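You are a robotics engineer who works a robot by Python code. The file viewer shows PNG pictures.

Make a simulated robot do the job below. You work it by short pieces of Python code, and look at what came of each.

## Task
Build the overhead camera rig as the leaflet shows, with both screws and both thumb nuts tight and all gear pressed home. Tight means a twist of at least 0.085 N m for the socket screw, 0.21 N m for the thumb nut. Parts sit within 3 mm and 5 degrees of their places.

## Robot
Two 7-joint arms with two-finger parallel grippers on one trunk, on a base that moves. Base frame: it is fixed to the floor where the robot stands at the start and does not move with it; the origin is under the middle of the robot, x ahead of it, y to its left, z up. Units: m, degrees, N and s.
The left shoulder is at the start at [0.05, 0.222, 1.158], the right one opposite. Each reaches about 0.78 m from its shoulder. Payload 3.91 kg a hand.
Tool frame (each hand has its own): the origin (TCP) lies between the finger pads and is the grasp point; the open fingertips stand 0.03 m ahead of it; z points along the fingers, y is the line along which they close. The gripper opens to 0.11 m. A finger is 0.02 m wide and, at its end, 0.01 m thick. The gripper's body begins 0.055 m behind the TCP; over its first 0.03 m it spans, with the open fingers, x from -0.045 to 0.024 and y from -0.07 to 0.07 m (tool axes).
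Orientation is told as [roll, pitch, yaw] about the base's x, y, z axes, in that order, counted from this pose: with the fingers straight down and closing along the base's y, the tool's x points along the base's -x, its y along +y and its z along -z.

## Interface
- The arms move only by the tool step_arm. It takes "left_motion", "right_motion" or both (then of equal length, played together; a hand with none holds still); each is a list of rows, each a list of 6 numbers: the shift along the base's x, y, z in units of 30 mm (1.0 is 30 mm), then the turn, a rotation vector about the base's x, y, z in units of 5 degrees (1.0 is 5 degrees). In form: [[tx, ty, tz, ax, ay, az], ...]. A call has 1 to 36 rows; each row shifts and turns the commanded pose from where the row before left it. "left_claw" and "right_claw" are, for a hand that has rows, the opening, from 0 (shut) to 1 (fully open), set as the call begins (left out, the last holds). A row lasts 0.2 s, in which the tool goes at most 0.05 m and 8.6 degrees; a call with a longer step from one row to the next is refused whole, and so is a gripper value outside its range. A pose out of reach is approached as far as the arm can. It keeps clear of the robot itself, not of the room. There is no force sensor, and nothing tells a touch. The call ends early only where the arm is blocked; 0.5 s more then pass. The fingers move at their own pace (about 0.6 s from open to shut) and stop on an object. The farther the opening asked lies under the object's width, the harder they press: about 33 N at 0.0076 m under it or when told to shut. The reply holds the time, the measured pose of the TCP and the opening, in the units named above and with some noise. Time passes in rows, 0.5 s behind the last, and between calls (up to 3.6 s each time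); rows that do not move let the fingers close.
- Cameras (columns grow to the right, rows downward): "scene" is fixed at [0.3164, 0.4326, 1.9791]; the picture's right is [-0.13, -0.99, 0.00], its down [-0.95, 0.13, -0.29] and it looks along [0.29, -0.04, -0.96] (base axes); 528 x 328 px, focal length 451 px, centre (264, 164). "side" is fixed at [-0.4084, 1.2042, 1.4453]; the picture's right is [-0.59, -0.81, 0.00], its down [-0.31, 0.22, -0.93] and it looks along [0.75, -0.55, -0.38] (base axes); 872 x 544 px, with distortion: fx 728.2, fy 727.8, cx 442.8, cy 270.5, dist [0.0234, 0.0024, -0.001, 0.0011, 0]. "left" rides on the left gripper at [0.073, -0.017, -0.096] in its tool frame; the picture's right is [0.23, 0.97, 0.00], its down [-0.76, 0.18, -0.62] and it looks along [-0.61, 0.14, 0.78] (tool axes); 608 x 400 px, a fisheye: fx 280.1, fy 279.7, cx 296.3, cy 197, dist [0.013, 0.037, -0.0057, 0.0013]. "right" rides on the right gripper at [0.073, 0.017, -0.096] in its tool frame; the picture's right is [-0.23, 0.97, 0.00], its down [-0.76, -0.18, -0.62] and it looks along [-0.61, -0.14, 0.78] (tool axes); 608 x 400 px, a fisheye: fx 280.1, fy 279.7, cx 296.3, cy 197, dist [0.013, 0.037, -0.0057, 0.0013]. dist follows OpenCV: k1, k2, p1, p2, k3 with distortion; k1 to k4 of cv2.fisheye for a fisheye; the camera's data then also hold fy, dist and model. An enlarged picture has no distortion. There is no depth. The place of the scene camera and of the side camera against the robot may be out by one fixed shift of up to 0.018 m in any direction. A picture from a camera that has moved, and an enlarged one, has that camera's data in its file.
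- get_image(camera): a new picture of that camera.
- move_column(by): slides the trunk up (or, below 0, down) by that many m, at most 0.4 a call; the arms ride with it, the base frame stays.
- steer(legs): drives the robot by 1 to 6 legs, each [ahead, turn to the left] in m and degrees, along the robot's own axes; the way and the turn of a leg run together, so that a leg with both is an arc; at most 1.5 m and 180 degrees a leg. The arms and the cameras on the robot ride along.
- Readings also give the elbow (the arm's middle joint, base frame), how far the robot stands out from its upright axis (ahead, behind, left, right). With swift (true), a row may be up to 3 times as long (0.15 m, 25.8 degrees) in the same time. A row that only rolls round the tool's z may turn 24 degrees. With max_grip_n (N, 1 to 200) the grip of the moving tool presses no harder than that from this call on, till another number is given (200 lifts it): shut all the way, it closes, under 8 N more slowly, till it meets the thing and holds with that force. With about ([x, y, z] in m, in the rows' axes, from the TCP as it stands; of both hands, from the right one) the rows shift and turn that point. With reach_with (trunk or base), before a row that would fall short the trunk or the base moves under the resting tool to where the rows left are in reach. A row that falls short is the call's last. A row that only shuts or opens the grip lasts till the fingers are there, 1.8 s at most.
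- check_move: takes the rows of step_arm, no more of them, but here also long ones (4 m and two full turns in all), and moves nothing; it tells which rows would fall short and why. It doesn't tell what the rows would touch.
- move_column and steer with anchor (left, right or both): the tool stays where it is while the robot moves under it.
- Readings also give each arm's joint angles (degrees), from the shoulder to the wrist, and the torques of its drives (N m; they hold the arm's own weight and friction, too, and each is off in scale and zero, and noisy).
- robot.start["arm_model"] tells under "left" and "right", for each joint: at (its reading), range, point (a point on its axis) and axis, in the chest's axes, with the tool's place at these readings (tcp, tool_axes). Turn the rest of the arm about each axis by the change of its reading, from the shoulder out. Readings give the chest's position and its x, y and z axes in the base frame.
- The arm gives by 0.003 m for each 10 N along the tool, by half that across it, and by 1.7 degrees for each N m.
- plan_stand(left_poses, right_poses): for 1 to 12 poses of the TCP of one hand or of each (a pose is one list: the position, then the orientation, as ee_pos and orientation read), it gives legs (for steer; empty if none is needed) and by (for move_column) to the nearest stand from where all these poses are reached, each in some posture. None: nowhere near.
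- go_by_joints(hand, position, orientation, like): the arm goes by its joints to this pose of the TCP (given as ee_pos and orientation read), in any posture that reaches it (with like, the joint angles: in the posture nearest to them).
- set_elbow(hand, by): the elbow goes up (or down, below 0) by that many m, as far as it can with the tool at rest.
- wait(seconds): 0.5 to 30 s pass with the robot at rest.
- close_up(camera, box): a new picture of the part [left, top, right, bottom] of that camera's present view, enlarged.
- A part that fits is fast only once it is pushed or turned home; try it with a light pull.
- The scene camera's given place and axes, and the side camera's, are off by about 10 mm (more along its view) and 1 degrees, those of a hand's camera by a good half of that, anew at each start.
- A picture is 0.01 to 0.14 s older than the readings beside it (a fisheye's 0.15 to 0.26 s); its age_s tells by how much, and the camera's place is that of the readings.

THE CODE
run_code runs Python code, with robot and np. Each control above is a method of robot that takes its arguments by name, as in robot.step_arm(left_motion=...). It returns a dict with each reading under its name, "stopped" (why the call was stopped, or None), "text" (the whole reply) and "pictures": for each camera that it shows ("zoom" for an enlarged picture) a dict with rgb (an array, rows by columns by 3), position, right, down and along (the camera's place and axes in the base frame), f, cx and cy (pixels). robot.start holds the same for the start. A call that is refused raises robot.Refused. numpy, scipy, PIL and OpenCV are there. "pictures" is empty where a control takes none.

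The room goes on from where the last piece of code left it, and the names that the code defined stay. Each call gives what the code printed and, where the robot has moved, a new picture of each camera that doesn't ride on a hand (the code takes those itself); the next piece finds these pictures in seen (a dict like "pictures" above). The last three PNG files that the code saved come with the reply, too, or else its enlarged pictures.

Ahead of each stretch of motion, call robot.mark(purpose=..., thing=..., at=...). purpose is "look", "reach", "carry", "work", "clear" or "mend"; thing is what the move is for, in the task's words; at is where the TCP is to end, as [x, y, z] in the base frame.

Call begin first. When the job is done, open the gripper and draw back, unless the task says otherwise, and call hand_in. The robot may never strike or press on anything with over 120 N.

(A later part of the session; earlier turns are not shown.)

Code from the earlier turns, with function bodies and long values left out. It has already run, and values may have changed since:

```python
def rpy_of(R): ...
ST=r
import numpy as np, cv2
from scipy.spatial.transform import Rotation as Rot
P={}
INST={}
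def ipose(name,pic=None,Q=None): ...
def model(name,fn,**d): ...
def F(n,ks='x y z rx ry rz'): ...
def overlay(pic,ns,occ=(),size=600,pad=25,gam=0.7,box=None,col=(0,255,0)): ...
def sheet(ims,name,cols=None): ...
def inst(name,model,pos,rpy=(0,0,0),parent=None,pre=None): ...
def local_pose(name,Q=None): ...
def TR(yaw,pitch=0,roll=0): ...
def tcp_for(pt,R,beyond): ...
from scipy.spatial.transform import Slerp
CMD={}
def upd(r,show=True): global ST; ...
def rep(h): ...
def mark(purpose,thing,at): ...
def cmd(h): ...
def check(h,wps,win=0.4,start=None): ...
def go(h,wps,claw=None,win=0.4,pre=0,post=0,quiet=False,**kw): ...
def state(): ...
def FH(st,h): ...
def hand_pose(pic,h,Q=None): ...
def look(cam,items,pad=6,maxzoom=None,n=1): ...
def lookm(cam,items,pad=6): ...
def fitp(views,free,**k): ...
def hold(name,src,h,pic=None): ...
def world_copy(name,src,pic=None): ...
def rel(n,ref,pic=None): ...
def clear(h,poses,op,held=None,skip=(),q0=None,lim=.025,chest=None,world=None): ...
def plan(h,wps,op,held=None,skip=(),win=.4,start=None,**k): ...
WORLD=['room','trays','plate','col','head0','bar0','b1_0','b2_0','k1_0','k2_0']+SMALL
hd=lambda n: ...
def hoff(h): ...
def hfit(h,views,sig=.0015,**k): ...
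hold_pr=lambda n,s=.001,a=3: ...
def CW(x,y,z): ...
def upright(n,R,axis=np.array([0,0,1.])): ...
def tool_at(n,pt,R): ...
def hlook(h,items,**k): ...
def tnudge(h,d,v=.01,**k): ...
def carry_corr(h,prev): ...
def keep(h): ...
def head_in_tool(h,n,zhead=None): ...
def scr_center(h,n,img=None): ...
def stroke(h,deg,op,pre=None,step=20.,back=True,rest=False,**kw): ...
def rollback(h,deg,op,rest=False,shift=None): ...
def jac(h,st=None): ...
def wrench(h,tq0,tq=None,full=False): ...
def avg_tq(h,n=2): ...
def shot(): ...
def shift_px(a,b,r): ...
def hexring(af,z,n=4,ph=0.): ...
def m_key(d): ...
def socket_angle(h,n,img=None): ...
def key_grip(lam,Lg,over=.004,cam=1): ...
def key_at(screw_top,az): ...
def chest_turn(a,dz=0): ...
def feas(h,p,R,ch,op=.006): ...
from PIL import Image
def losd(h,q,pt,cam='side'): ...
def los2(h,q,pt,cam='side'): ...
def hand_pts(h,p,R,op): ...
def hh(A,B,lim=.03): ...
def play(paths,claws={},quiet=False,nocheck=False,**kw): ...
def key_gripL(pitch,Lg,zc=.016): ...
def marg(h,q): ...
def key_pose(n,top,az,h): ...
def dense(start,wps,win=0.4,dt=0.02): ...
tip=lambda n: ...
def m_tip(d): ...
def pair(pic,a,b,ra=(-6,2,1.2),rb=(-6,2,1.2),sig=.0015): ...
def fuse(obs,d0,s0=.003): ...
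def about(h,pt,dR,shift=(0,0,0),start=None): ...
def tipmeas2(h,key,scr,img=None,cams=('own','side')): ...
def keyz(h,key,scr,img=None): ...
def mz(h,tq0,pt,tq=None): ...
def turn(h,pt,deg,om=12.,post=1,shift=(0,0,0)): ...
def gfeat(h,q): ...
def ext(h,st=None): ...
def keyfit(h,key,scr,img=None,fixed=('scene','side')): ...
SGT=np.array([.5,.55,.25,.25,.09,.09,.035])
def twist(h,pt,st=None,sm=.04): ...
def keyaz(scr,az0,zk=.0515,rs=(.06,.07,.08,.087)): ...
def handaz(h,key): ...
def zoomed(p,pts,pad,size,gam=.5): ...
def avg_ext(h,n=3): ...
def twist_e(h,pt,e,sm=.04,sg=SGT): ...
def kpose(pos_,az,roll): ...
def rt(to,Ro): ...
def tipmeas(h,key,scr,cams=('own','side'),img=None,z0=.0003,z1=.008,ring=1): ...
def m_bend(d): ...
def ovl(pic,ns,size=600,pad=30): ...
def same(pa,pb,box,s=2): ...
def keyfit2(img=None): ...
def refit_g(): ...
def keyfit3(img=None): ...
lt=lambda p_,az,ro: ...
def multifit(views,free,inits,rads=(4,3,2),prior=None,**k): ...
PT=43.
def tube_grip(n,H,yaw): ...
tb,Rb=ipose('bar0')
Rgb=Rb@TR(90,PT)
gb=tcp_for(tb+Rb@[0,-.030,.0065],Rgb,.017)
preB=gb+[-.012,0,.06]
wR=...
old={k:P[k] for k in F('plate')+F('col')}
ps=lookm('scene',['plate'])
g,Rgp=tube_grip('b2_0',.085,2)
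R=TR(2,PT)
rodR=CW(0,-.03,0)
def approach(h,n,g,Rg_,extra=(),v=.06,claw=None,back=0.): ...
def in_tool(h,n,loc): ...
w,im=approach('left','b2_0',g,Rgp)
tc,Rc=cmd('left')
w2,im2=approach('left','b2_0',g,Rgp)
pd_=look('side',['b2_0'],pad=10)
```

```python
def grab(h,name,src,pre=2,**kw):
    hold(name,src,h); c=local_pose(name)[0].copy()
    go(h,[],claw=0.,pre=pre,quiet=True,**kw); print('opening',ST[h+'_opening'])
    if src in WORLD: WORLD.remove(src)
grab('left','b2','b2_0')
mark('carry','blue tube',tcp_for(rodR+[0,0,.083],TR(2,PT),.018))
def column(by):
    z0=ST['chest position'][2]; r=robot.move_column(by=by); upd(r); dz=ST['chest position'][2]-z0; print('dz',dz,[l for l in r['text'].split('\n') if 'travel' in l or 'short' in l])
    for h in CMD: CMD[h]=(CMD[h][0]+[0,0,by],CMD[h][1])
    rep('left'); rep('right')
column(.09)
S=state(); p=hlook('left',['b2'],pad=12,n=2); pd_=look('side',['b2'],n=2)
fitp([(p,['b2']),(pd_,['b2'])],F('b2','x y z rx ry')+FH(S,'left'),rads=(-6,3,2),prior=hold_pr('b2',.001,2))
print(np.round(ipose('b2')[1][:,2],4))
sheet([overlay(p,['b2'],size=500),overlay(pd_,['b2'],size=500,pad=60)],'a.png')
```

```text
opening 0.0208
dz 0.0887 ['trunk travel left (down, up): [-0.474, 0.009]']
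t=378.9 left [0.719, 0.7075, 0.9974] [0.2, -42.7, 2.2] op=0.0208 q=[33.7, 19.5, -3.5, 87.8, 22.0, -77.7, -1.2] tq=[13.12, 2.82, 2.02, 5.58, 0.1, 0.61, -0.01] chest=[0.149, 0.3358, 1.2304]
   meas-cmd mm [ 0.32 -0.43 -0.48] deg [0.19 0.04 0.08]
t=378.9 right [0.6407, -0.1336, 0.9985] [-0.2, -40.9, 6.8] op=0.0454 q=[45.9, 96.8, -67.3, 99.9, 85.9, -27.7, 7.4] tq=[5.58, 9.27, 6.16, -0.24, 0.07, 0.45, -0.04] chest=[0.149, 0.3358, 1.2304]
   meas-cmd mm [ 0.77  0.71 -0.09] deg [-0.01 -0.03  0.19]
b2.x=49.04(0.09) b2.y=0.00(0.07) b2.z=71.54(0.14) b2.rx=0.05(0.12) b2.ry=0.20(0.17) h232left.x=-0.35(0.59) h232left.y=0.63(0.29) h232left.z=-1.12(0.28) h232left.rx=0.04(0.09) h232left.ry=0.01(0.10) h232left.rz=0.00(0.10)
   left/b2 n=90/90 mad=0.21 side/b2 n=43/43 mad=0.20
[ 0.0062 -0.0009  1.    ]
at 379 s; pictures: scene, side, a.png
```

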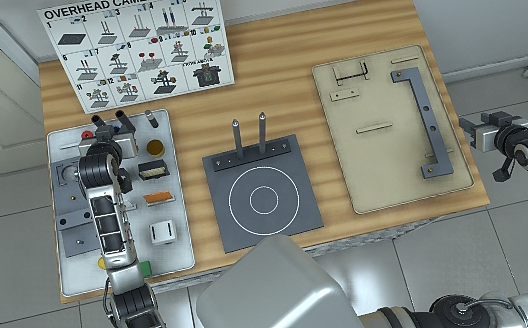

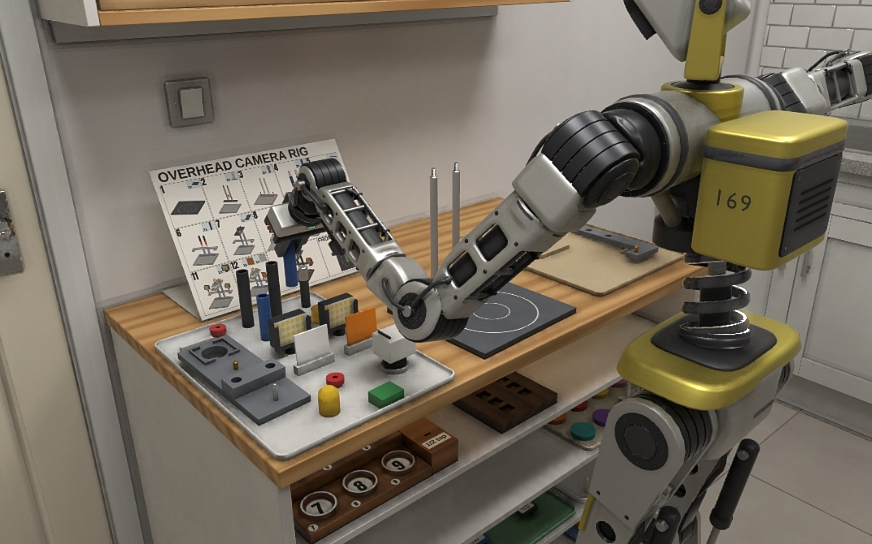

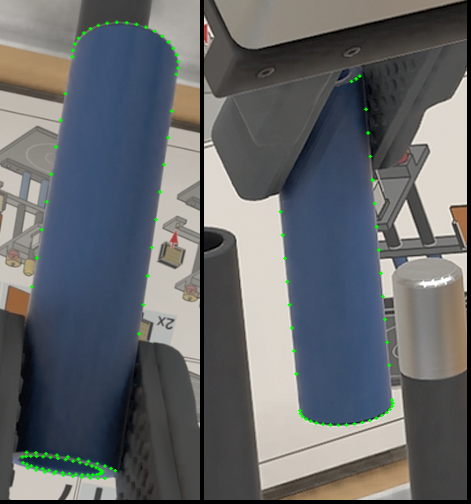

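```python
model('rodtop',lambda d:[('cyl',0,0,.0075,d.z0,.2445,'s',14),('cyl',0,0,.0038,.249,.262,'s',5)],z0=.19)
model('tubeb',lambda d:[('cyl',0,0,.0109,0,d.H,'bs',14)],H=.05)
def rodmeas(h,n,y,img=None,cams=('own','side')):
    obs=[]; Rc_=ipose('col')[1]; base=CW(0,y,0)
    for c in cams:
        inst('ta','tubeb',ipose(n)[0],pre=ipose(n)[1]); inst('tb','rodtop',base,pre=Rc_); P['rodtop:z0']=min(.19,(ipose(n)[0]-base)[2]-.045)
        pts=[ipose(n)[0]+[0,0,z] for z in(-.045,.05)]
        pic=hlook(h,pts,pad=30,n=2) if c=='own' else look(c,pts,pad=12,n=2)
        obs.append((pair(pic,'ta','tb',ra=(-6,2,1.5),rb=(-8,2,1.5)),.0001 if c=='own' else .00015))
        if img is not None: img.append(overlay(pic,['ta','tb'],size=500,pad=25))
    d,res=fuse(obs,ipose(n)[0]-base); d=d-Rc_[:,2]*d[2]*np.array([1,1,0])
    print('tube bottom - rod axis mm (world)',np.round(d*1000,2),'res',*res,'tilt',np.round(np.degrees((ipose(n)[1][:,2]-Rc_[:,2])[:2]),2)); return d
def over(n,y,z,yaw,pitch=None):
    R=upright(n,TR(yaw,PT if pitch is None else pitch),ipose('col')[1][:,2]); return tool_at(n,CW(0,y,z),R),R
d0=np.array([-.0005,.001,0]); tc,Rc=cmd('left'); th,Rh=over('b2',-.03,.258,2)
w=[(tc+[-.01,-.02,.07],Rc,.2),(th+[-.012,.13,.028],Rh,.24),(th+[0,.02,.03]-d0,Rh,.2),(th+[0,0,.018]-d0,Rh,.1),(th-d0,Rh,.05)]
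plan('left',w,.0208,held='b2'); check('left',w)
Image.new('RGB',(8,8)).save('a.png')
```

```text
15 rows; ik err 0.0089; q min [  34.   -7.  -42.   89.   12. -114.   -1.] max [ 66.  20.  -3. 107.  22. -79.  43.] end [  64.   -6.  -42.   94.   12. -111.   43.] elbow [0.447 0.548 1.113]
   near: held-col 6.0@13
15 rows; every row is in reach
    0 [ 34.  20.  -3.  89.  22. -79.  -1.] err 0.0000 elbow [0.336 0.68  1.009]
    3 [ 42.  16.  -8. 101.  19. -97.   7.] err 0.0000 elbow [0.369 0.666 1.03 ]
    6 [  53.    5.  -18.  107.   12. -114.   19.] err 0.0001 elbow [0.418 0.612 1.067]
    9 [  65.   -1.  -36.   99.   17. -114.   38.] err 0.0030 elbow [0.45  0.578 1.121]
    12 [  65.   -7.  -42.   93.   13. -112.   43.] err 0.0000 elbow [0.45  0.546 1.119]
    14 [  64.   -6.  -42.   94.   12. -111.   43.] err 0.0000 elbow [0.447 0.548 1.113]
at 379 s; pictures: scene, side, a.png
```

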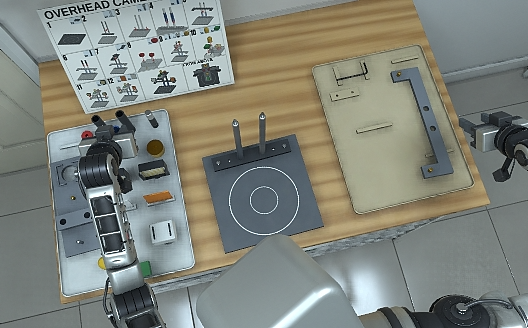

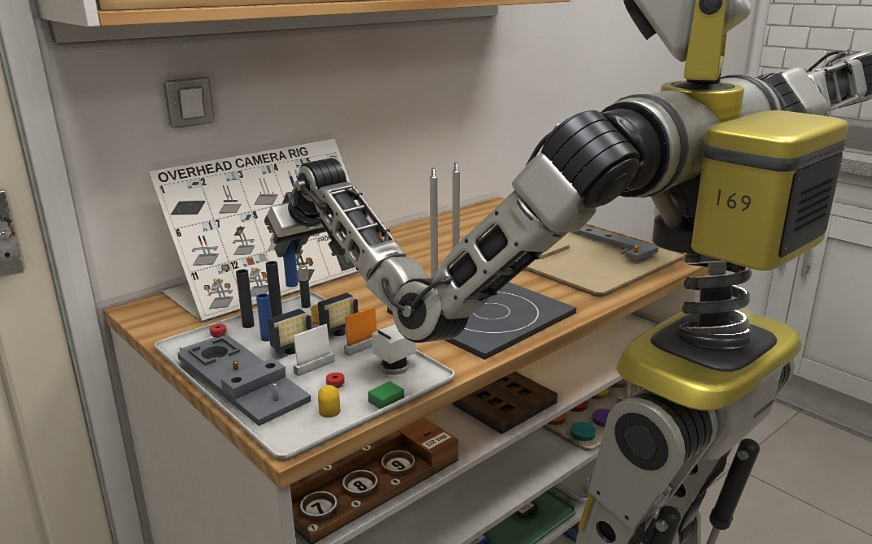

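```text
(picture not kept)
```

```python
go('left',w,post=1); print(ST['left_elbow'])
ims=[]; d=rodmeas('left','b2',-.03,ims)
S=state(); p=hlook('left',['b2',CW(0,.03,.2),CW(0,.03,.26),CW(0,-.03,.2)],pad=20,n=2); hfit('left',[(p,['col'])],rads=(-7,3,2),occ=('b2',)); print(rel('b2','col')[0])
sheet(ims+[overlay(p,['b2','col'],size=600)],'a.png')
```

```text
t=382.1 left [0.6749, 0.3698, 1.1768] [0.3, -42.9, 1.6] op=0.0208 q=[63.3, -6.7, -41.6, 93.4, 11.7, -110.7, 42.3] tq=[13.05, -2.62, 2.92, 2.84, -0.37, 0.54, -0.04] chest=[0.1478, 0.3363, 1.2332]
   meas-cmd mm [-0.09 -0.37  2.47] deg [ 0.08  0.16 -0.2 ]
[0.447, 0.5463, 1.1134]
tube bottom - rod axis mm (world) [  1.54  -0.63 259.75] res [-0.42 -0.42 -0.19] [0.95 0.95 0.42] tilt [ 0.11 -0.06]
h233left.x=-0.47(0.36) h233left.y=0.17(0.24) h233left.z=-0.00(1.50) h233left.rx=0.00(0.08) h233left.ry=0.01(0.09) h233left.rz=0.00(0.10)
   left/col n=30/30 mad=0.20
hand-cmd [ 0.33 -0.26  2.05]
[  0.4826 -31.2933 260.029 ]
at 382 s; pictures: scene, side, a.png
```

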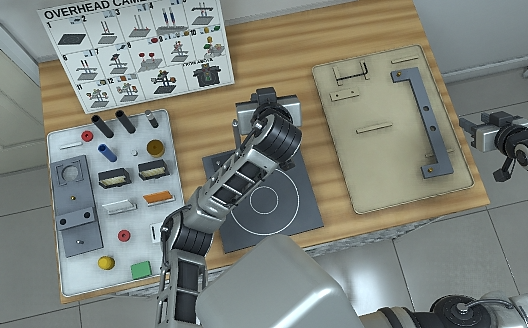

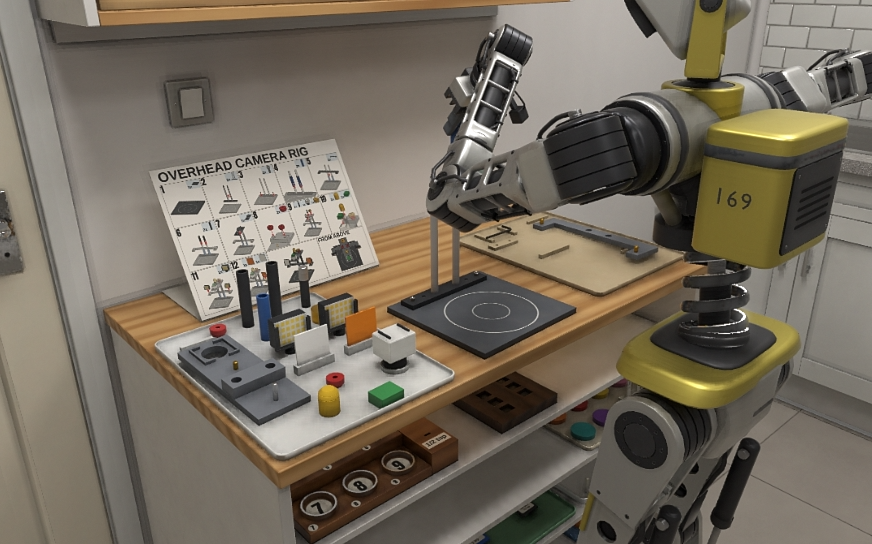

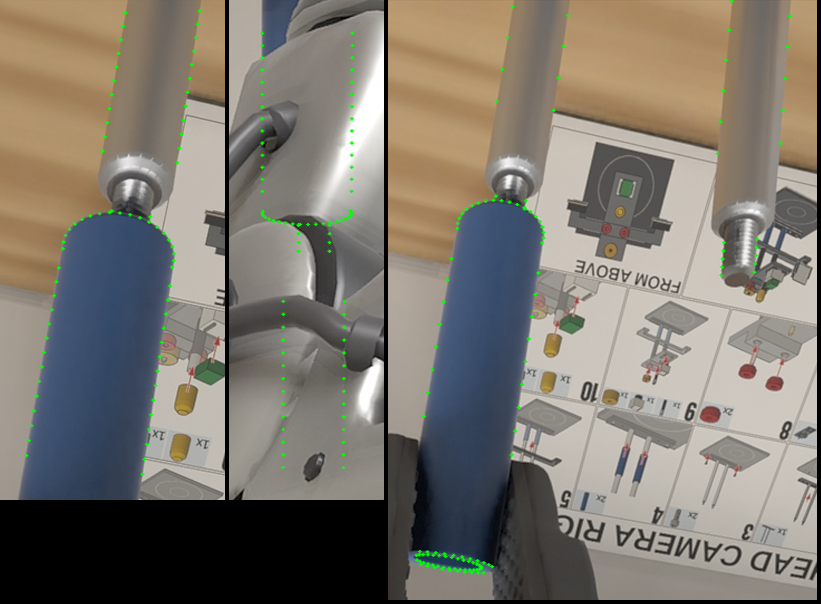

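```python
def colfit(h,n,img=None,occ=(),zlo=.07,verbose=True,side=False):
    S=state(); z=rel(n,'col')[0][2]*1e-3
    p=hlook(h,[n]+[CW(0,y,zz) for y in(.03,-.03) for zz in(max(z-zlo,0),min(z+.05,.264))],pad=16,n=2); views=[(p,['col'])]
    fitp(views,FH(S,h),rads=(-7,3,2),occ=(n,)+tuple(occ),prior={k:(P[k],.0012) for k in FH(S,h)[:3]},verbose=False)
    inst('hc',INST[n]['model'],local_pose(n)[0],pre=local_pose(n)[1],parent=h)
    fitp([(p,['hc'])],F('hc','x y z rx ry'),rads=(4,2),prior=hold_pr('hc',.0004,1.),verbose=False,occ=('col',))
    r,a=rel('hc','col'); tilt=np.degrees((ipose('col')[1].T@ipose('hc')[1][:,2])[:2])
    if verbose: print('in column frame',np.round(r,2),'tilt',np.round(tilt,2),'slip',np.round((local_pose('hc')[0]-local_pose(n)[0])*1000,2),'hand-cmd',np.round(hoff(h)*1000,2))
    if img is not None: img.append(overlay(p,['hc','col'],size=600,occ=occ))
    return r
def cmove(h,steps,post=1,**k):
    """steps: (mm in column axes from the present command, speed)"""
    tc,Rc=cmd(h); prev=keep(h); Rc_=ipose('col')[1]
    go(h,[(tc+Rc_@np.array(d)*1e-3,Rc,v) for d,v in steps],post=post,**k); carry_corr(h,prev)
def force(h,e0): return np.round(np.linalg.lstsq(jac(h)[:3].T/SGT[:,None],(ext(h)-e0)/SGT,rcond=None)[0],1)
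E0=ext('left')
cmove('left',[((-.4,1.2,-8),.03),((-.4,1.2,-22),.015)])
ims=[]; colfit('left','b2',ims); print(force('left',E0)); sheet(ims,'a.png')
```

```text
t=384.0 left [0.6748, 0.3717, 1.1523] [-0.2, -43.1, 2.0] op=0.0208 q=[59.8, -5.2, -42.9, 95.4, 10.6, -108.7, 43.0] tq=[12.31, -1.94, 2.95, 2.68, -0.51, -0.17, -0.14] chest=[0.1479, 0.3359, 1.2332]
   meas-cmd mm [ 0.38  0.41 -0.03] deg [-0.28 -0.06 -0.14]
in column frame [  0.36 -29.37 237.85] tilt [0.22 0.15] slip [-0.16  0.15  0.47] hand-cmd [-0.28  0.75  2.05]
[-2.2  2.9 -1.1]
at 384 s; pictures: scene, side, a.png
```

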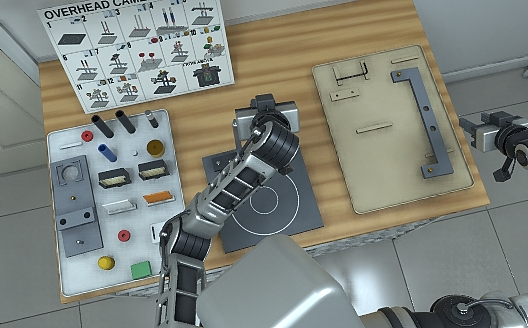

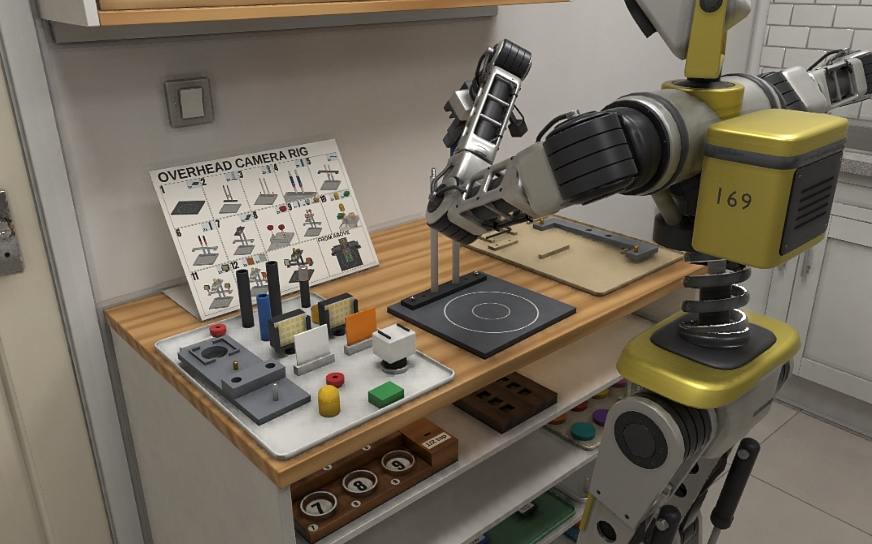

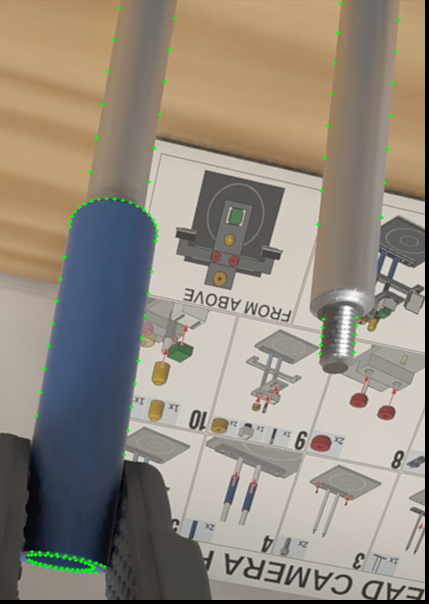

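```python
print(np.round(ext('left'),2),np.round(E0,2))
tc,Rc=cmd('left'); plan('left',[(tc+[0,0,-.227],Rc,.1)],.0208)
cmove('left',[((.5,-.7,-15),.04),((.5,-.7,-210),.1)]); print(ST['left_elbow'])
ims=[]; r=colfit('left','b2',ims); print(force('left',E0),force('left',0*E0)); pd_=look('side',['b2'],pad=15); ims.append(overlay(pd_,['hc','col'],size=600)); sheet(ims,'a.png')
```

```text
[ 0.18  1.72 -0.25 -0.28 -0.28 -0.5   0.03] [ 0.73  0.78 -0.26  0.04 -0.14  0.21  0.13]
14 rows; ik err 0.0000; q min [  37.   -5.  -55.   87.   -1. -108.   43.] max [ 59.   3. -43.  96.  10. -79.  52.] end [ 37.   3. -55.  87.  -1. -79.  52.] elbow [0.362 0.581 1.003]
   near: finger-col 2.9@5, box-col 9.6@13, body-col 18.4@13
t=387.2 left [0.6757, 0.3711, 0.9445] [0.1, -43.0, 1.8] op=0.0208 q=[39.1, 2.6, -55.0, 88.7, 0.1, -81.9, 51.5] tq=[11.07, -3.85, 2.9, 4.54, -0.57, 0.52, 0.0] chest=[0.1489, 0.3363, 1.2309]
   meas-cmd mm [0.7  0.47 2.17] deg [-0.06  0.05 -0.13]
[0.3698, 0.5818, 1.0087]
in column frame [  0.52 -29.57  29.04] tilt [-0.14 -0.04] slip [-0.18  0.13  0.26] hand-cmd [-0.47  0.96  3.09]
[0.8 0.6 0.1] [2.3 0.2 0. ]
at 387 s; pictures: scene, side, a.png
```

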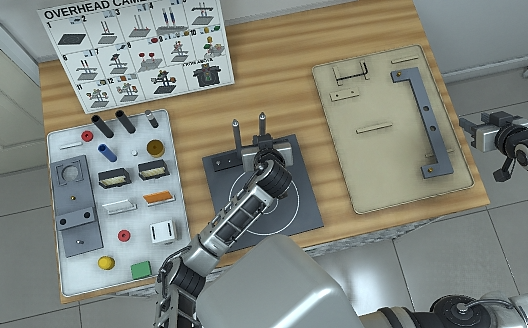

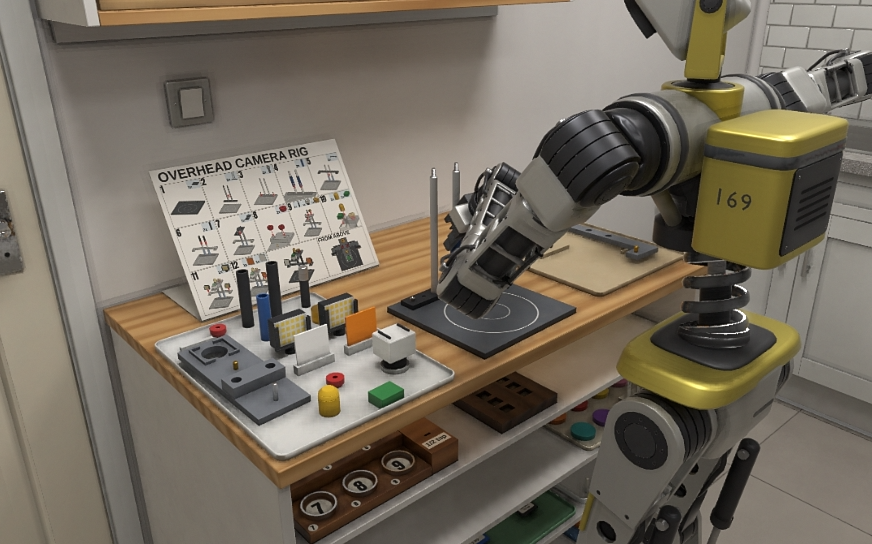

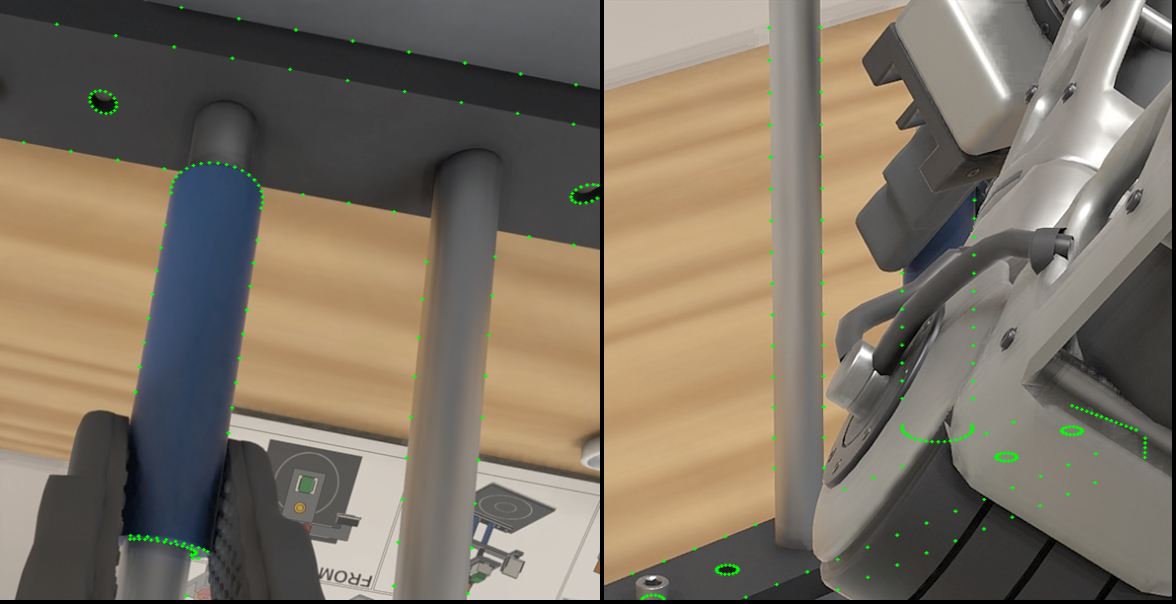

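```python
cmove('left',[((0,0,-15),.06),((0,0,-19.6),.015)],quiet=True)
ims=[]; r=colfit('left','b2',ims); print(force('left',E0))
inst('bR','blue',(0,-.03,.010),parent='col'); WORLD.append('bR')
g,Rgp=tube_grip('b1_0',.085,0); pre=g-Rgp[:,2]*.032+[0,0,.008]
tc,Rc=cmd('left'); bk=-np.array([np.cos(np.radians(2)),np.sin(np.radians(2)),0])
wB=[(tc+bk*.04+[0,0,.015],Rc,.1),(np.array([.62,.50,.99]),Rc,.24),(pre+[-.025,-.04,.045],Rgp,.24),(pre,Rgp,.12)]
plan('left',wB,.036)
sheet(ims,'a.png')
```

```text
in column frame [  0.35 -29.5   10.03] tilt [-0.02  0.04] slip [-0.01  0.16  0.16] hand-cmd [-0.58  1.18  3.71]
[-0.1  2.  -4.4]
15 rows; ik err 0.0000; q min [ 29.   3. -56.  82.  -2. -89.   8.] max [ 37.  49. -27. 116.  48. -53.  53.] end [ 32.  47. -28.  82.  48. -53.   8.] elbow [0.273 0.786 1.063]
   near: finger-bR 6.3@0, finger-col 9.8@0, box-col 13.9@0, finger-b1_0 15.3@14, body-col 22.8@0
at 389 s; pictures: scene, side, a.png
```

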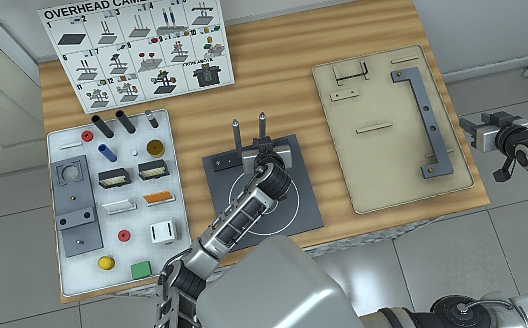

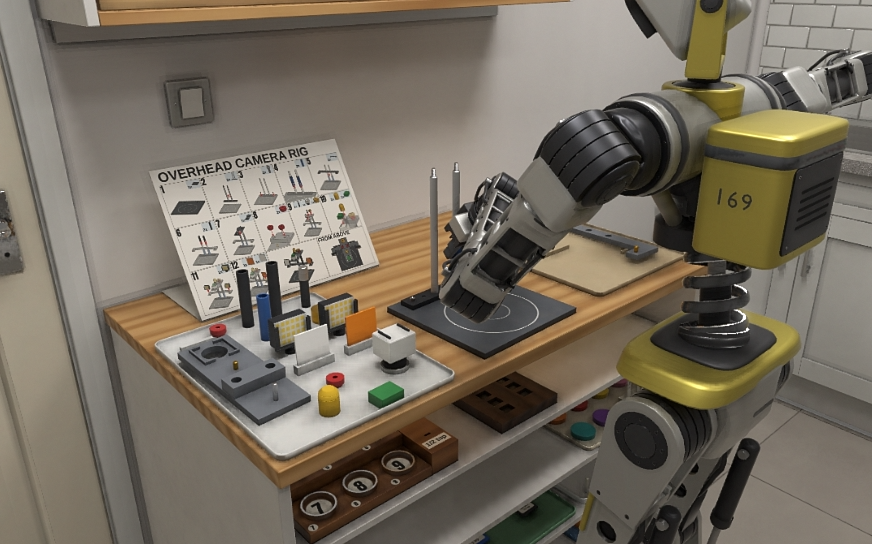

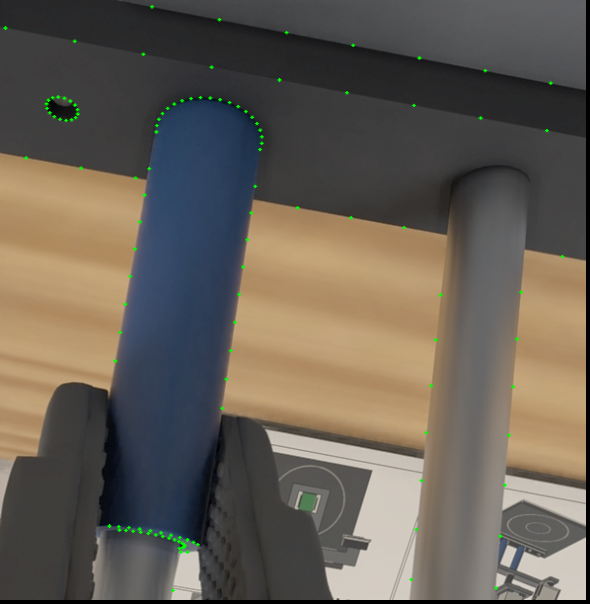

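```python
def go2(h,wps,split,m1,m2,claw=None,pre=1,post=1,claw2=None,**k):
    """one flowing path in two marked stretches; split: rows of the first"""
    poses=[cmd(h)]*pre+dense(cmd(h),wps); poses+=poses[-1:]*post
    mark(*m1); play({h:poses[:split]},{h:claw},quiet=True,**k); mark(*m2); play({h:poses[split:]},{h:claw2},**k)
mark('clear','blue tube',wB[0][0]); go('left',wB[:1],claw=.036,pre=1,quiet=True)
mark('reach','blue tube',g); go('left',wB[1:],post=1)
w,im=approach('left','b1_0',g,Rgp); plan('left',[w],.036)
go('left',[(w[0]-Rgp[:,2]*.018,w[1],.08),w],post=1)
w2,im2=approach('left','b1_0',g,Rgp); print('grip point in tool',np.round(in_tool('left','b1_0',[0,0,.0725]),2))
sheet([im,im2],'a.png')
```

```text
t=393.2 left [0.6882, 0.7716, 0.9413] [-0.2, -43.0, 0.1] op=0.0361 q=[31.5, 47.5, -27.8, 83.2, 48.0, -52.9, 8.2] tq=[10.96, 6.12, 4.81, 3.41, 0.03, 0.72, -0.07] chest=[0.148, 0.3363, 1.2306]
   meas-cmd mm [-2.15  1.65  1.85] deg [-0.15 -0.   -0.04]
hand-cmd [-3.47 -0.55  3.26]
6 rows; ik err 0.0000; q min [ 32.  41. -31.  71.  47. -53.   3.] max [ 35.  47. -28.  82.  48. -48.   8.] end [ 35.  41. -31.  71.  47. -48.   3.] elbow [0.298 0.766 1.052]
   near: finger-b1_0 6.5@5, cam-white0 12.9@5
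t=394.8 left [0.7147, 0.7727, 0.9051] [-0.1, -43.0, 0.1] op=0.0361 q=[35.0, 41.4, -30.1, 71.3, 47.4, -47.8, 2.5] tq=[11.81, 5.02, 4.15, 3.67, 0.09, 0.67, -0.08] chest=[0.148, 0.3363, 1.2306]
   meas-cmd mm [-0.94  2.2   0.32] deg [-0.22 -0.13 -0.  ]
hand-cmd [-2.04  3.12 -0.03]
grip point in tool [-1.16 -3.68 14.61]
at 395 s; pictures: scene, side, a.png
```

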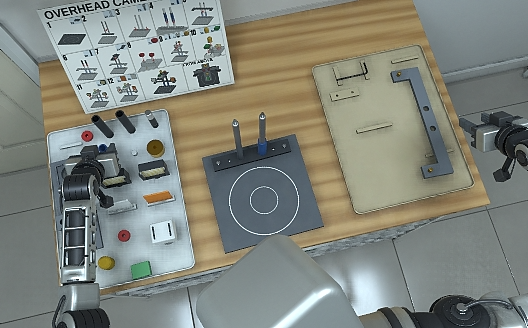

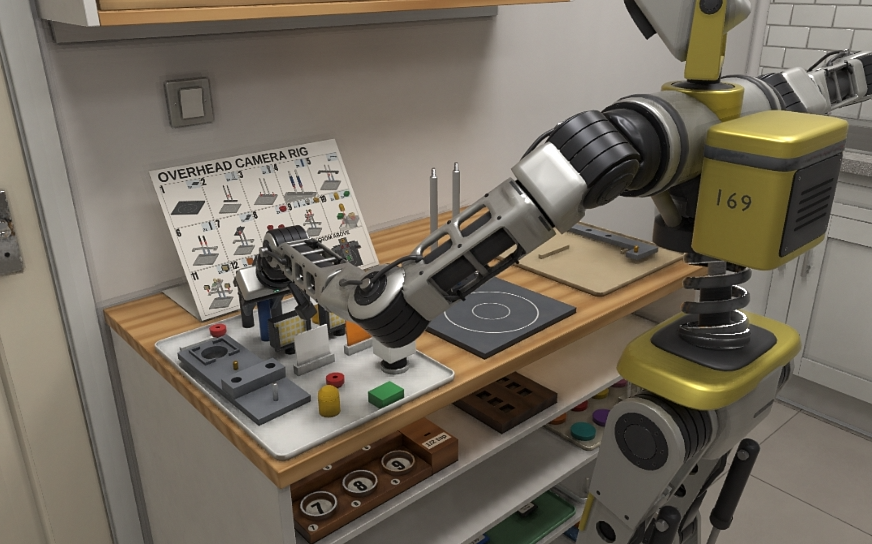

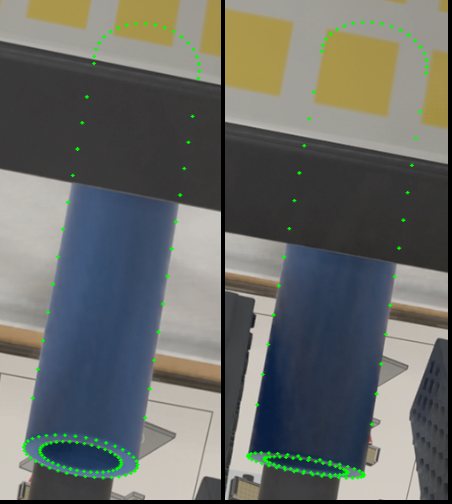

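```python
tnudge('left',[-1.16,-3.5,-3.2],v=.02,post=1,quiet=True)
w2,im2=approach('left','b1_0',g,Rgp); e=in_tool('left','b1_0',[0,0,.0725]); print('grip point in tool',np.round(e,2))
assert abs(e[1])<1.6
grab('left','b1','b1_0'); P['b1.y']-=e[1]*1e-3
th,Rh=over('b1',.03,.257,-12); d0=np.array([0,0,.0015]); tc,Rc=cmd('left')
w=[(tc+[0,0,.03],Rc,.12),(tc+[-.005,-.01,.12],Rc,.22),(th+[-.005,.10,.02],Rh,.24),(th+[0,.01,.026]-d0,Rh,.2),(th+[0,0,.016]-d0,Rh,.1),(th-d0,Rh,.05)]
plan('left',w,.0208,held='b1'); sheet([im2],'a.png')
```

```text
hand-cmd [-1.68  2.78 -0.47]
grip point in tool [-0.05  0.19 17.24]
opening 0.0207
16 rows; ik err 0.0000; q min [  35.   16.  -46.   74.   39. -101.    4.] max [ 69.  46. -28. 108.  48. -50.  40.] end [  67.   16.  -46.  105.   39. -100.   40.] elbow [0.436 0.661 1.131]
   near: held-trays 6.7@0, held-col 7.1@15, held-room 12.5@0, cam-white0 22.4@0
at 397 s; pictures: scene, side, a.png
```

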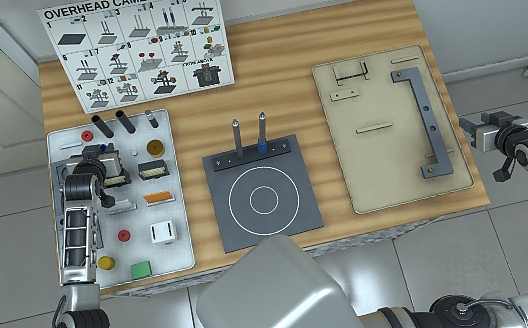

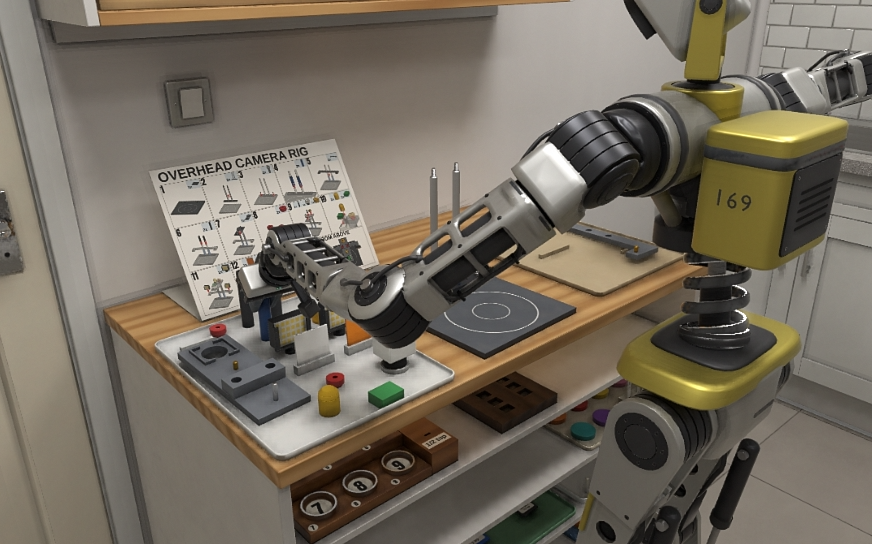

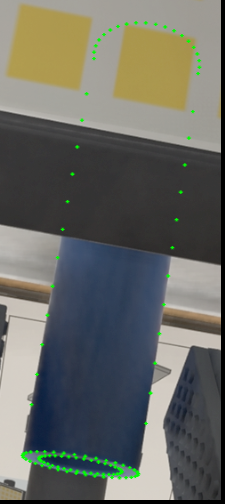

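```python
th,Rh=over('b1',.03,.270,-12)
w=[(tc+[0,0,.03],Rc,.12),(tc+[-.005,-.01,.12],Rc,.22),(th+[-.005,.10,.008],Rh,.24),(th+[0,.012,.012]-d0,Rh,.2),(th-d0,Rh,.05)]
plan('left',w,.0208,held='b1')
mark('carry','blue tube',over('b1',.03,.01,-12)[0]); go('left',w,post=2)
S=state(); p=hlook('left',['b1'],pad=12,n=2); pd_=look('side',['b1'],n=2,pad=20)
fitp([(p,['b1'])],F('b1','x y z rx ry'),rads=(-6,3,2),prior=hold_pr('b1',.001,2))
ims=[]; r=colfit('left','b1',ims,occ=('bR',)); E0=ext('left')
sheet(ims+[overlay(pd_,['b1','col'],size=500)],'a.png')
```

```text
16 rows; ik err 0.0000; q min [  35.   15.  -45.   73.   40. -101.    4.] max [ 69.  46. -28. 108.  48. -50.  40.] end [  69.   15.  -45.  104.   40. -101.   40.] elbow [0.439 0.659 1.139]
   near: held-trays 6.1@0, held-col 9.6@15, held-room 12.0@0, cam-white0 21.8@0
t=400.5 left [0.6664, 0.4361, 1.1858] [-0.4, -43.0, -11.6] op=0.0207 q=[68.9, 15.7, -45.1, 104.0, 40.2, -100.9, 39.8] tq=[13.08, -0.66, 4.5, 1.57, -0.3, 0.58, -0.07] chest=[0.1481, 0.3363, 1.2305]
   meas-cmd mm [-0.91  2.42  1.67] deg [-0.2   0.09  0.13]
b1.x=49.77(0.08) b1.y=0.60(0.07) b1.z=69.82(0.14) b1.rx=-0.28(0.15) b1.ry=0.47(0.25)
   left/b1 n=90/90 mad=0.15
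in column frame [ -1.29  33.13 270.39] tilt [ 0.65 -0.22] slip [-0.02  0.03  0.08] hand-cmd [-1.23  2.6   1.88]
at 401 s; pictures: scene, side, a.png
```

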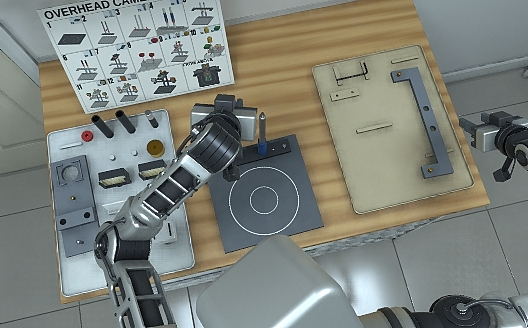

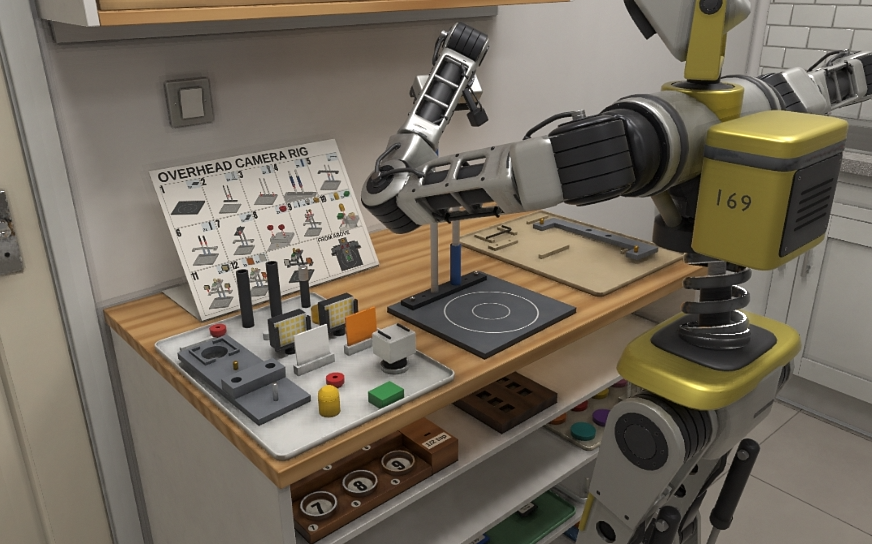

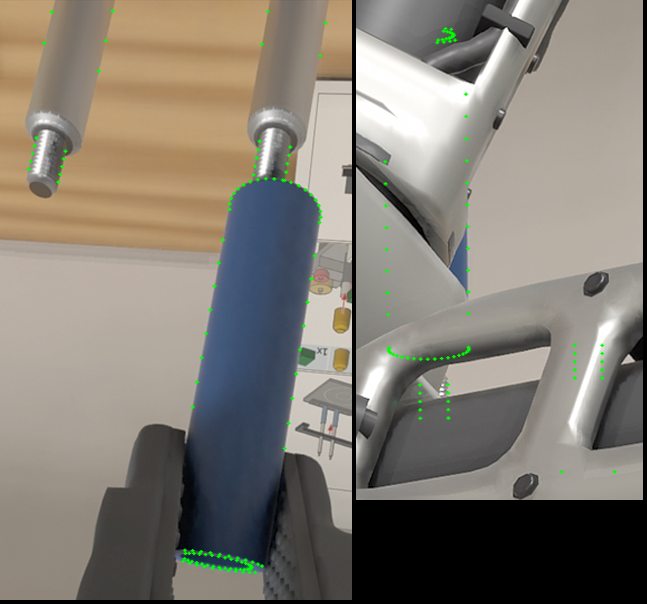

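```python
def align(h,n,target,steps,frac=1.,post=1,**k):
    """turn held part n upright about its origin and bring that to target (column frame, mm); steps: (z, speed)"""
    tcol,Rcol=ipose('col'); to,Ro=ipose(n); c=np.cross(Ro[:,2],Rcol[:,2])*frac; dR=Rot.from_rotvec(c).as_matrix(); prev=keep(h); st=cmd(h)
    w=[about(h,to,dR,tcol+Rcol@np.array([target[0],target[1],z])*1e-3-to,st)+(v,) for z,v in steps]
    go(h,w,post=post,**k); carry_corr(h,prev)
align('left','b1',(.2,30.4),[(267,.02),(252,.04),(238,.015)],frac=.7)
ims=[]; r=colfit('left','b1',ims,occ=('bR',)); print(force('left',E0)); sheet(ims,'a.png')
```

```text
t=402.8 left [0.6688, 0.4314, 1.1534] [-0.1, -43.4, -11.9] op=0.0207 q=[64.8, 16.6, -47.4, 105.3, 36.9, -97.4, 40.5] tq=[12.77, -2.36, 4.16, 2.32, -0.28, 0.77, 0.03] chest=[0.148, 0.3365, 1.2305]
   meas-cmd mm [0.11 0.12 1.78] deg [-0.01  0.04  0.03]
in column frame [  0.57  29.44 237.97] tilt [ 0.24 -0.19] slip [-0.02 -0.    0.08] hand-cmd [-0.89  1.55  1.88]
[ 0.3 -1.4  0.1]
at 403 s; pictures: scene, side, a.png
```

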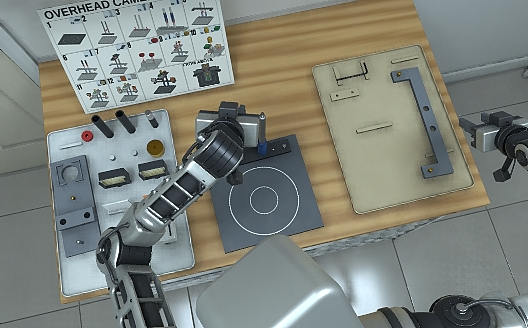

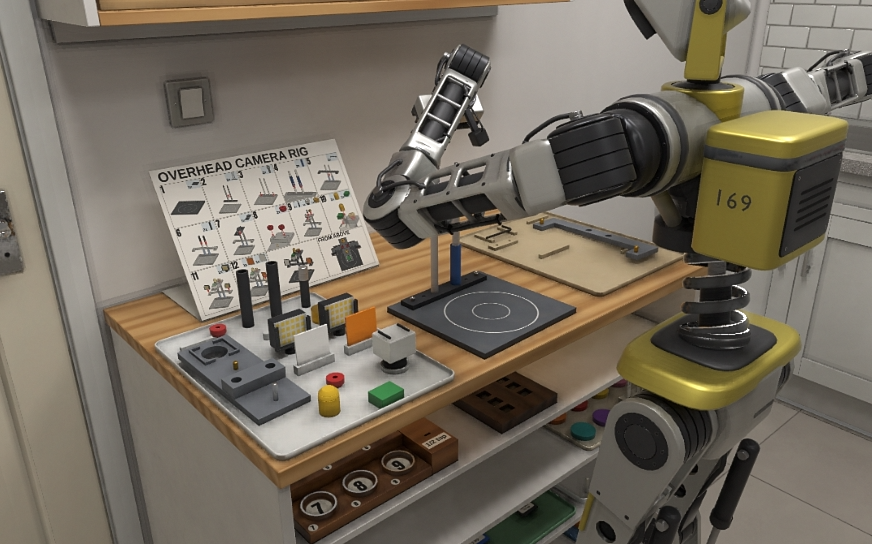

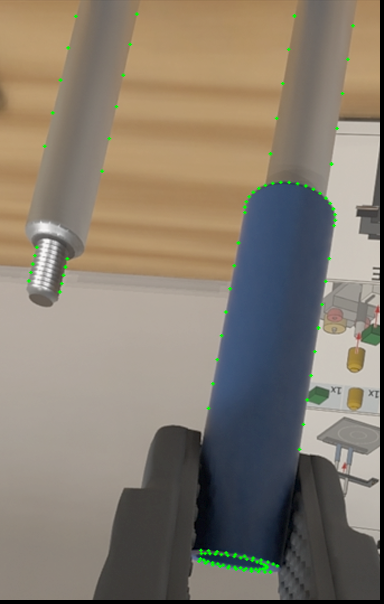

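```python
tc,Rc=cmd('left'); plan('left',[(tc+[0,0,-.228],Rc,.1)],.0208)
cmove('left',[((-.1,.4,-15),.05),((-.1,.4,-220),.12),((-.1,.4,-228.8),.02)])
ims=[]; r=colfit('left','b1',ims,occ=('bR',)); print(force('left',E0))
inst('bL','blue',(0,.03,.010),parent='col'); WORLD.append('bL')
g,Rgp=tube_grip('k2_0',.110,0); pre=g-Rgp[:,2]*.032+[0,0,.008]
tc,Rc=cmd('left'); bk=-np.array([np.cos(np.radians(-12)),np.sin(np.radians(-12)),0])
wB=[(tc+bk*.04+[0,0,.015],Rc,.1),(np.array([.66,.58,1.0]),Rgp,.24),(pre+[-.02,-.02,.02],Rgp,.2),(pre,Rgp,.1)]
plan('left',wB+[(g,Rgp,.1)],.036)
sheet(ims,'a.png')
```

```text
14 rows; ik err 0.0000; q min [ 41.  17. -60.  97.  17. -97.  41.] max [ 64.  21. -48. 106.  36. -67.  44.] end [ 41.  21. -60.  97.  17. -67.  44.] elbow [0.355 0.676 1.023]
   near: finger-col 0.9@5, box-col 6.9@13, finger-bR 22.1@12, body-col 22.2@13
t=406.1 left [0.6682, 0.433, 0.9265] [-0.4, -43.5, -11.6] op=0.0207 q=[40.6, 21.4, -58.9, 97.3, 17.1, -67.4, 43.1] tq=[10.85, -1.29, 4.01, 4.24, -0.27, 0.3, -0.03] chest=[0.1492, 0.3351, 1.2313]
   meas-cmd mm [-0.32  1.39  3.68] deg [-0.25 -0.02  0.13]
in column frame [ 0.62 30.21 10.43] tilt [-0.05  0.04] slip [-0.21 -0.11  0.18] hand-cmd [-1.13  2.24  3.06]
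[-1.9  1.1  0.6]
15 rows; ik err 0.0000; q min [ 38.  22. -59.  57.  16. -75.   8.] max [ 53.  42. -44. 111.  47. -47.  46.] end [ 53.  32. -46.  57.  47. -47.   8.] elbow [0.37  0.732 1.086]
   near: finger-bL 5.4@0, finger-k2_0 7.1@14, finger-col 8.8@0, box-col 12.0@0, finger-k1_0 15.6@14, finger-bR 15.9@0
at 406 s; pictures: scene, side, a.png
```

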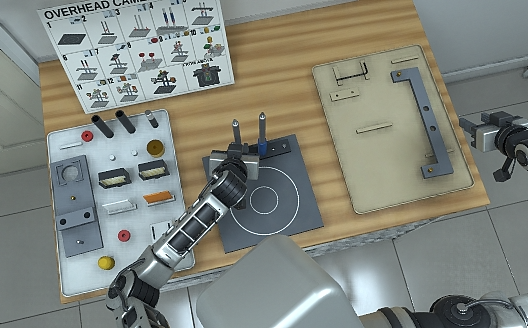

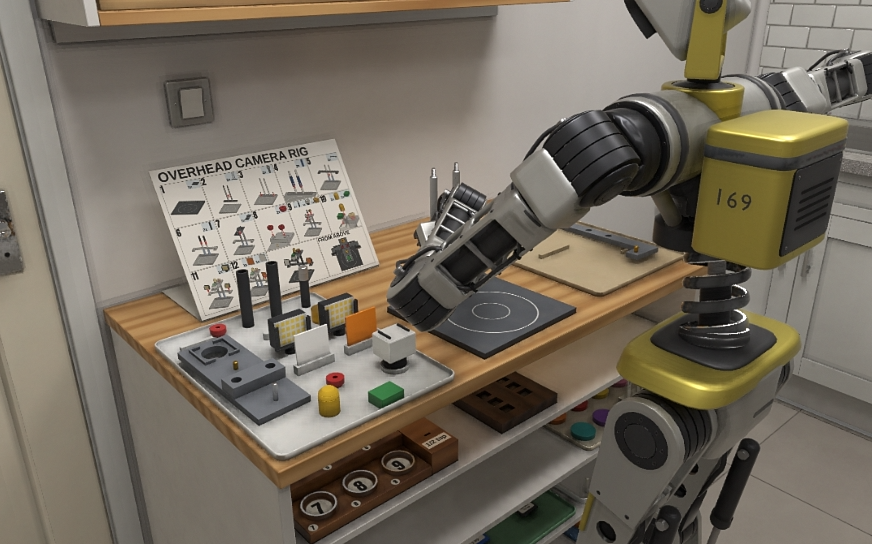

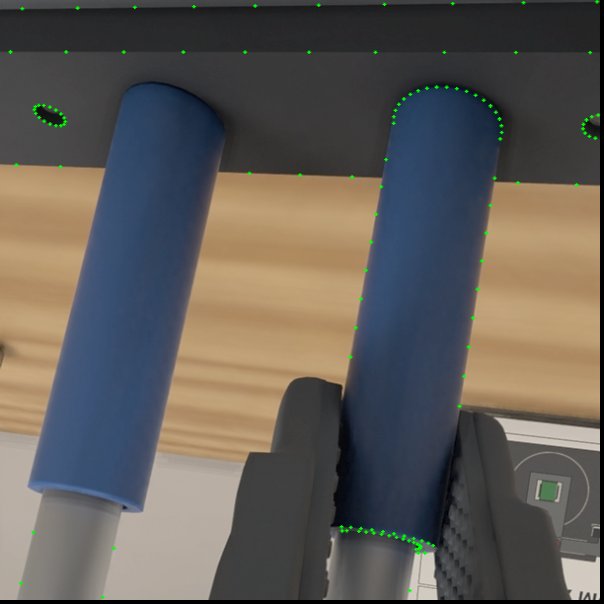

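```python
def bar_grip(ya,za,pitch=PT):
    R=TR(90,pitch); return np.array([0,ya,za])-R@np.array([.01,0,.03]),R
tbg,Rbg=bar_grip(-.028,.003); tb,Rb=ipose('bar0'); gb,Rgb=tb+Rb@tbg,Rb@Rbg; print(gb,rpy_of(Rgb))
clear('right',[(gb,Rgb)]*3,.042)
tcol,Rcol=ipose('col')
ps_=[(CW(0,0,z)+Rcol@tbg,Rcol@Rbg) for z in [.28]*4+list(np.linspace(.28,.095,12))]
clear('right',ps_,.031,q0=[80,30,-60,80,90,-70,-30])
Image.new('RGB',(8,8)).save('a.png')
```

```text
[ 0.6528 -0.1342  0.8614] [ -0.1869 -40.8664   6.599 ]
3 rows; ik err 0.0000; q min [ 39.  81. -77.  83.  77. -12.  11.] max [ 39.  81. -77.  83.  77. -12.  11.] end [ 39.  81. -77.  83.  77. -12.  11.] elbow [ 0.302 -0.164  1.183]
   near: finger-bar0 5.0@0, finger-trays 9.7@0, finger-room 15.5@0, cam-bar0 21.4@0
16 rows; ik err 0.0000; q min [ 61.  23. -64.  65.  98. -82. -63.] max [ 79.  25. -59.  72. 103. -68. -47.] end [ 61.  23. -64.  65.  98. -68. -63.] elbow [0.484 0.05  1.103]
   near: finger-bR 5.6@15, box-col 7.7@15, finger-col 8.0@9, body-col 22.9@15
at 406 s; pictures: a.png
```

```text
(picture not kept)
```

```python
mark('clear','blue tube',wB[0][0]); go('left',wB[:1],claw=.036,pre=1,quiet=True)
mark('reach','light bar',gb)
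pL=dense(cmd('left'),wB[1:]); pR=dense(cmd('right'),[(gb+[0,0,.022]-np.array([.0008,.0008,0]),Rgb,.1)])
play({'left':pL+pL[-1:],'right':pR},{'right':.043})
S=state(); p=hlook('right',['bar0'],pad=12,n=2); p2=look('right',[tb+Rb@np.array([x,y,0]) for x in(-.04,.04) for y in(-.07,0.)],pad=20,n=2); ps=look('scene',['bar0'],pad=12,n=2)
hfit('right',[(p,['bar0'])],rads=(-7,3,2))
sheet([overlay(p,['bar0'],size=700),overlay(p2,['bar0'],size=700,box=[0,0,p2['rgb'].shape[1],p2['rgb'].shape[0]]),overlay(ps,['bar0'],size=700,pad=40)],'a.png')
```

```text
t=410.4 left [0.7647, 0.7206, 0.9672] [-0.2, -43.1, 0.1] op=0.0356 q=[51.1, 38.3, -44.5, 69.1, 46.9, -52.8, 13.2] tq=[13.29, 3.6, 4.66, 3.58, -0.12, 0.66, 0.02] chest=[0.1492, 0.3351, 1.2317]
   meas-cmd mm [-1.29  3.34  2.62] deg [-0.15 -0.1  -0.04]
t=410.4 right [0.6539, -0.1347, 0.8834] [-0.2, -40.9, 6.8] op=0.0425 q=[38.2, 83.0, -73.2, 85.6, 79.5, -14.3, 8.6] tq=[6.82, 10.2, 5.3, -0.22, 0.08, 0.55, -0.02] chest=[0.1492, 0.3351, 1.2317]
   meas-cmd mm [1.85 0.27 0.01] deg [-0.01 -0.03  0.19]
h246right.x=-0.97(1.37) h246right.y=1.74(0.24) h246right.z=-3.63(0.40) h246right.rx=-0.00(0.10) h246right.ry=0.08(0.09) h246right.rz=0.08(0.08)
   right/bar0 n=41/151 mad=0.65
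hand-cmd [ 1.07  3.18 -3.96]
at 410 s; pictures: scene, side, a.png
```

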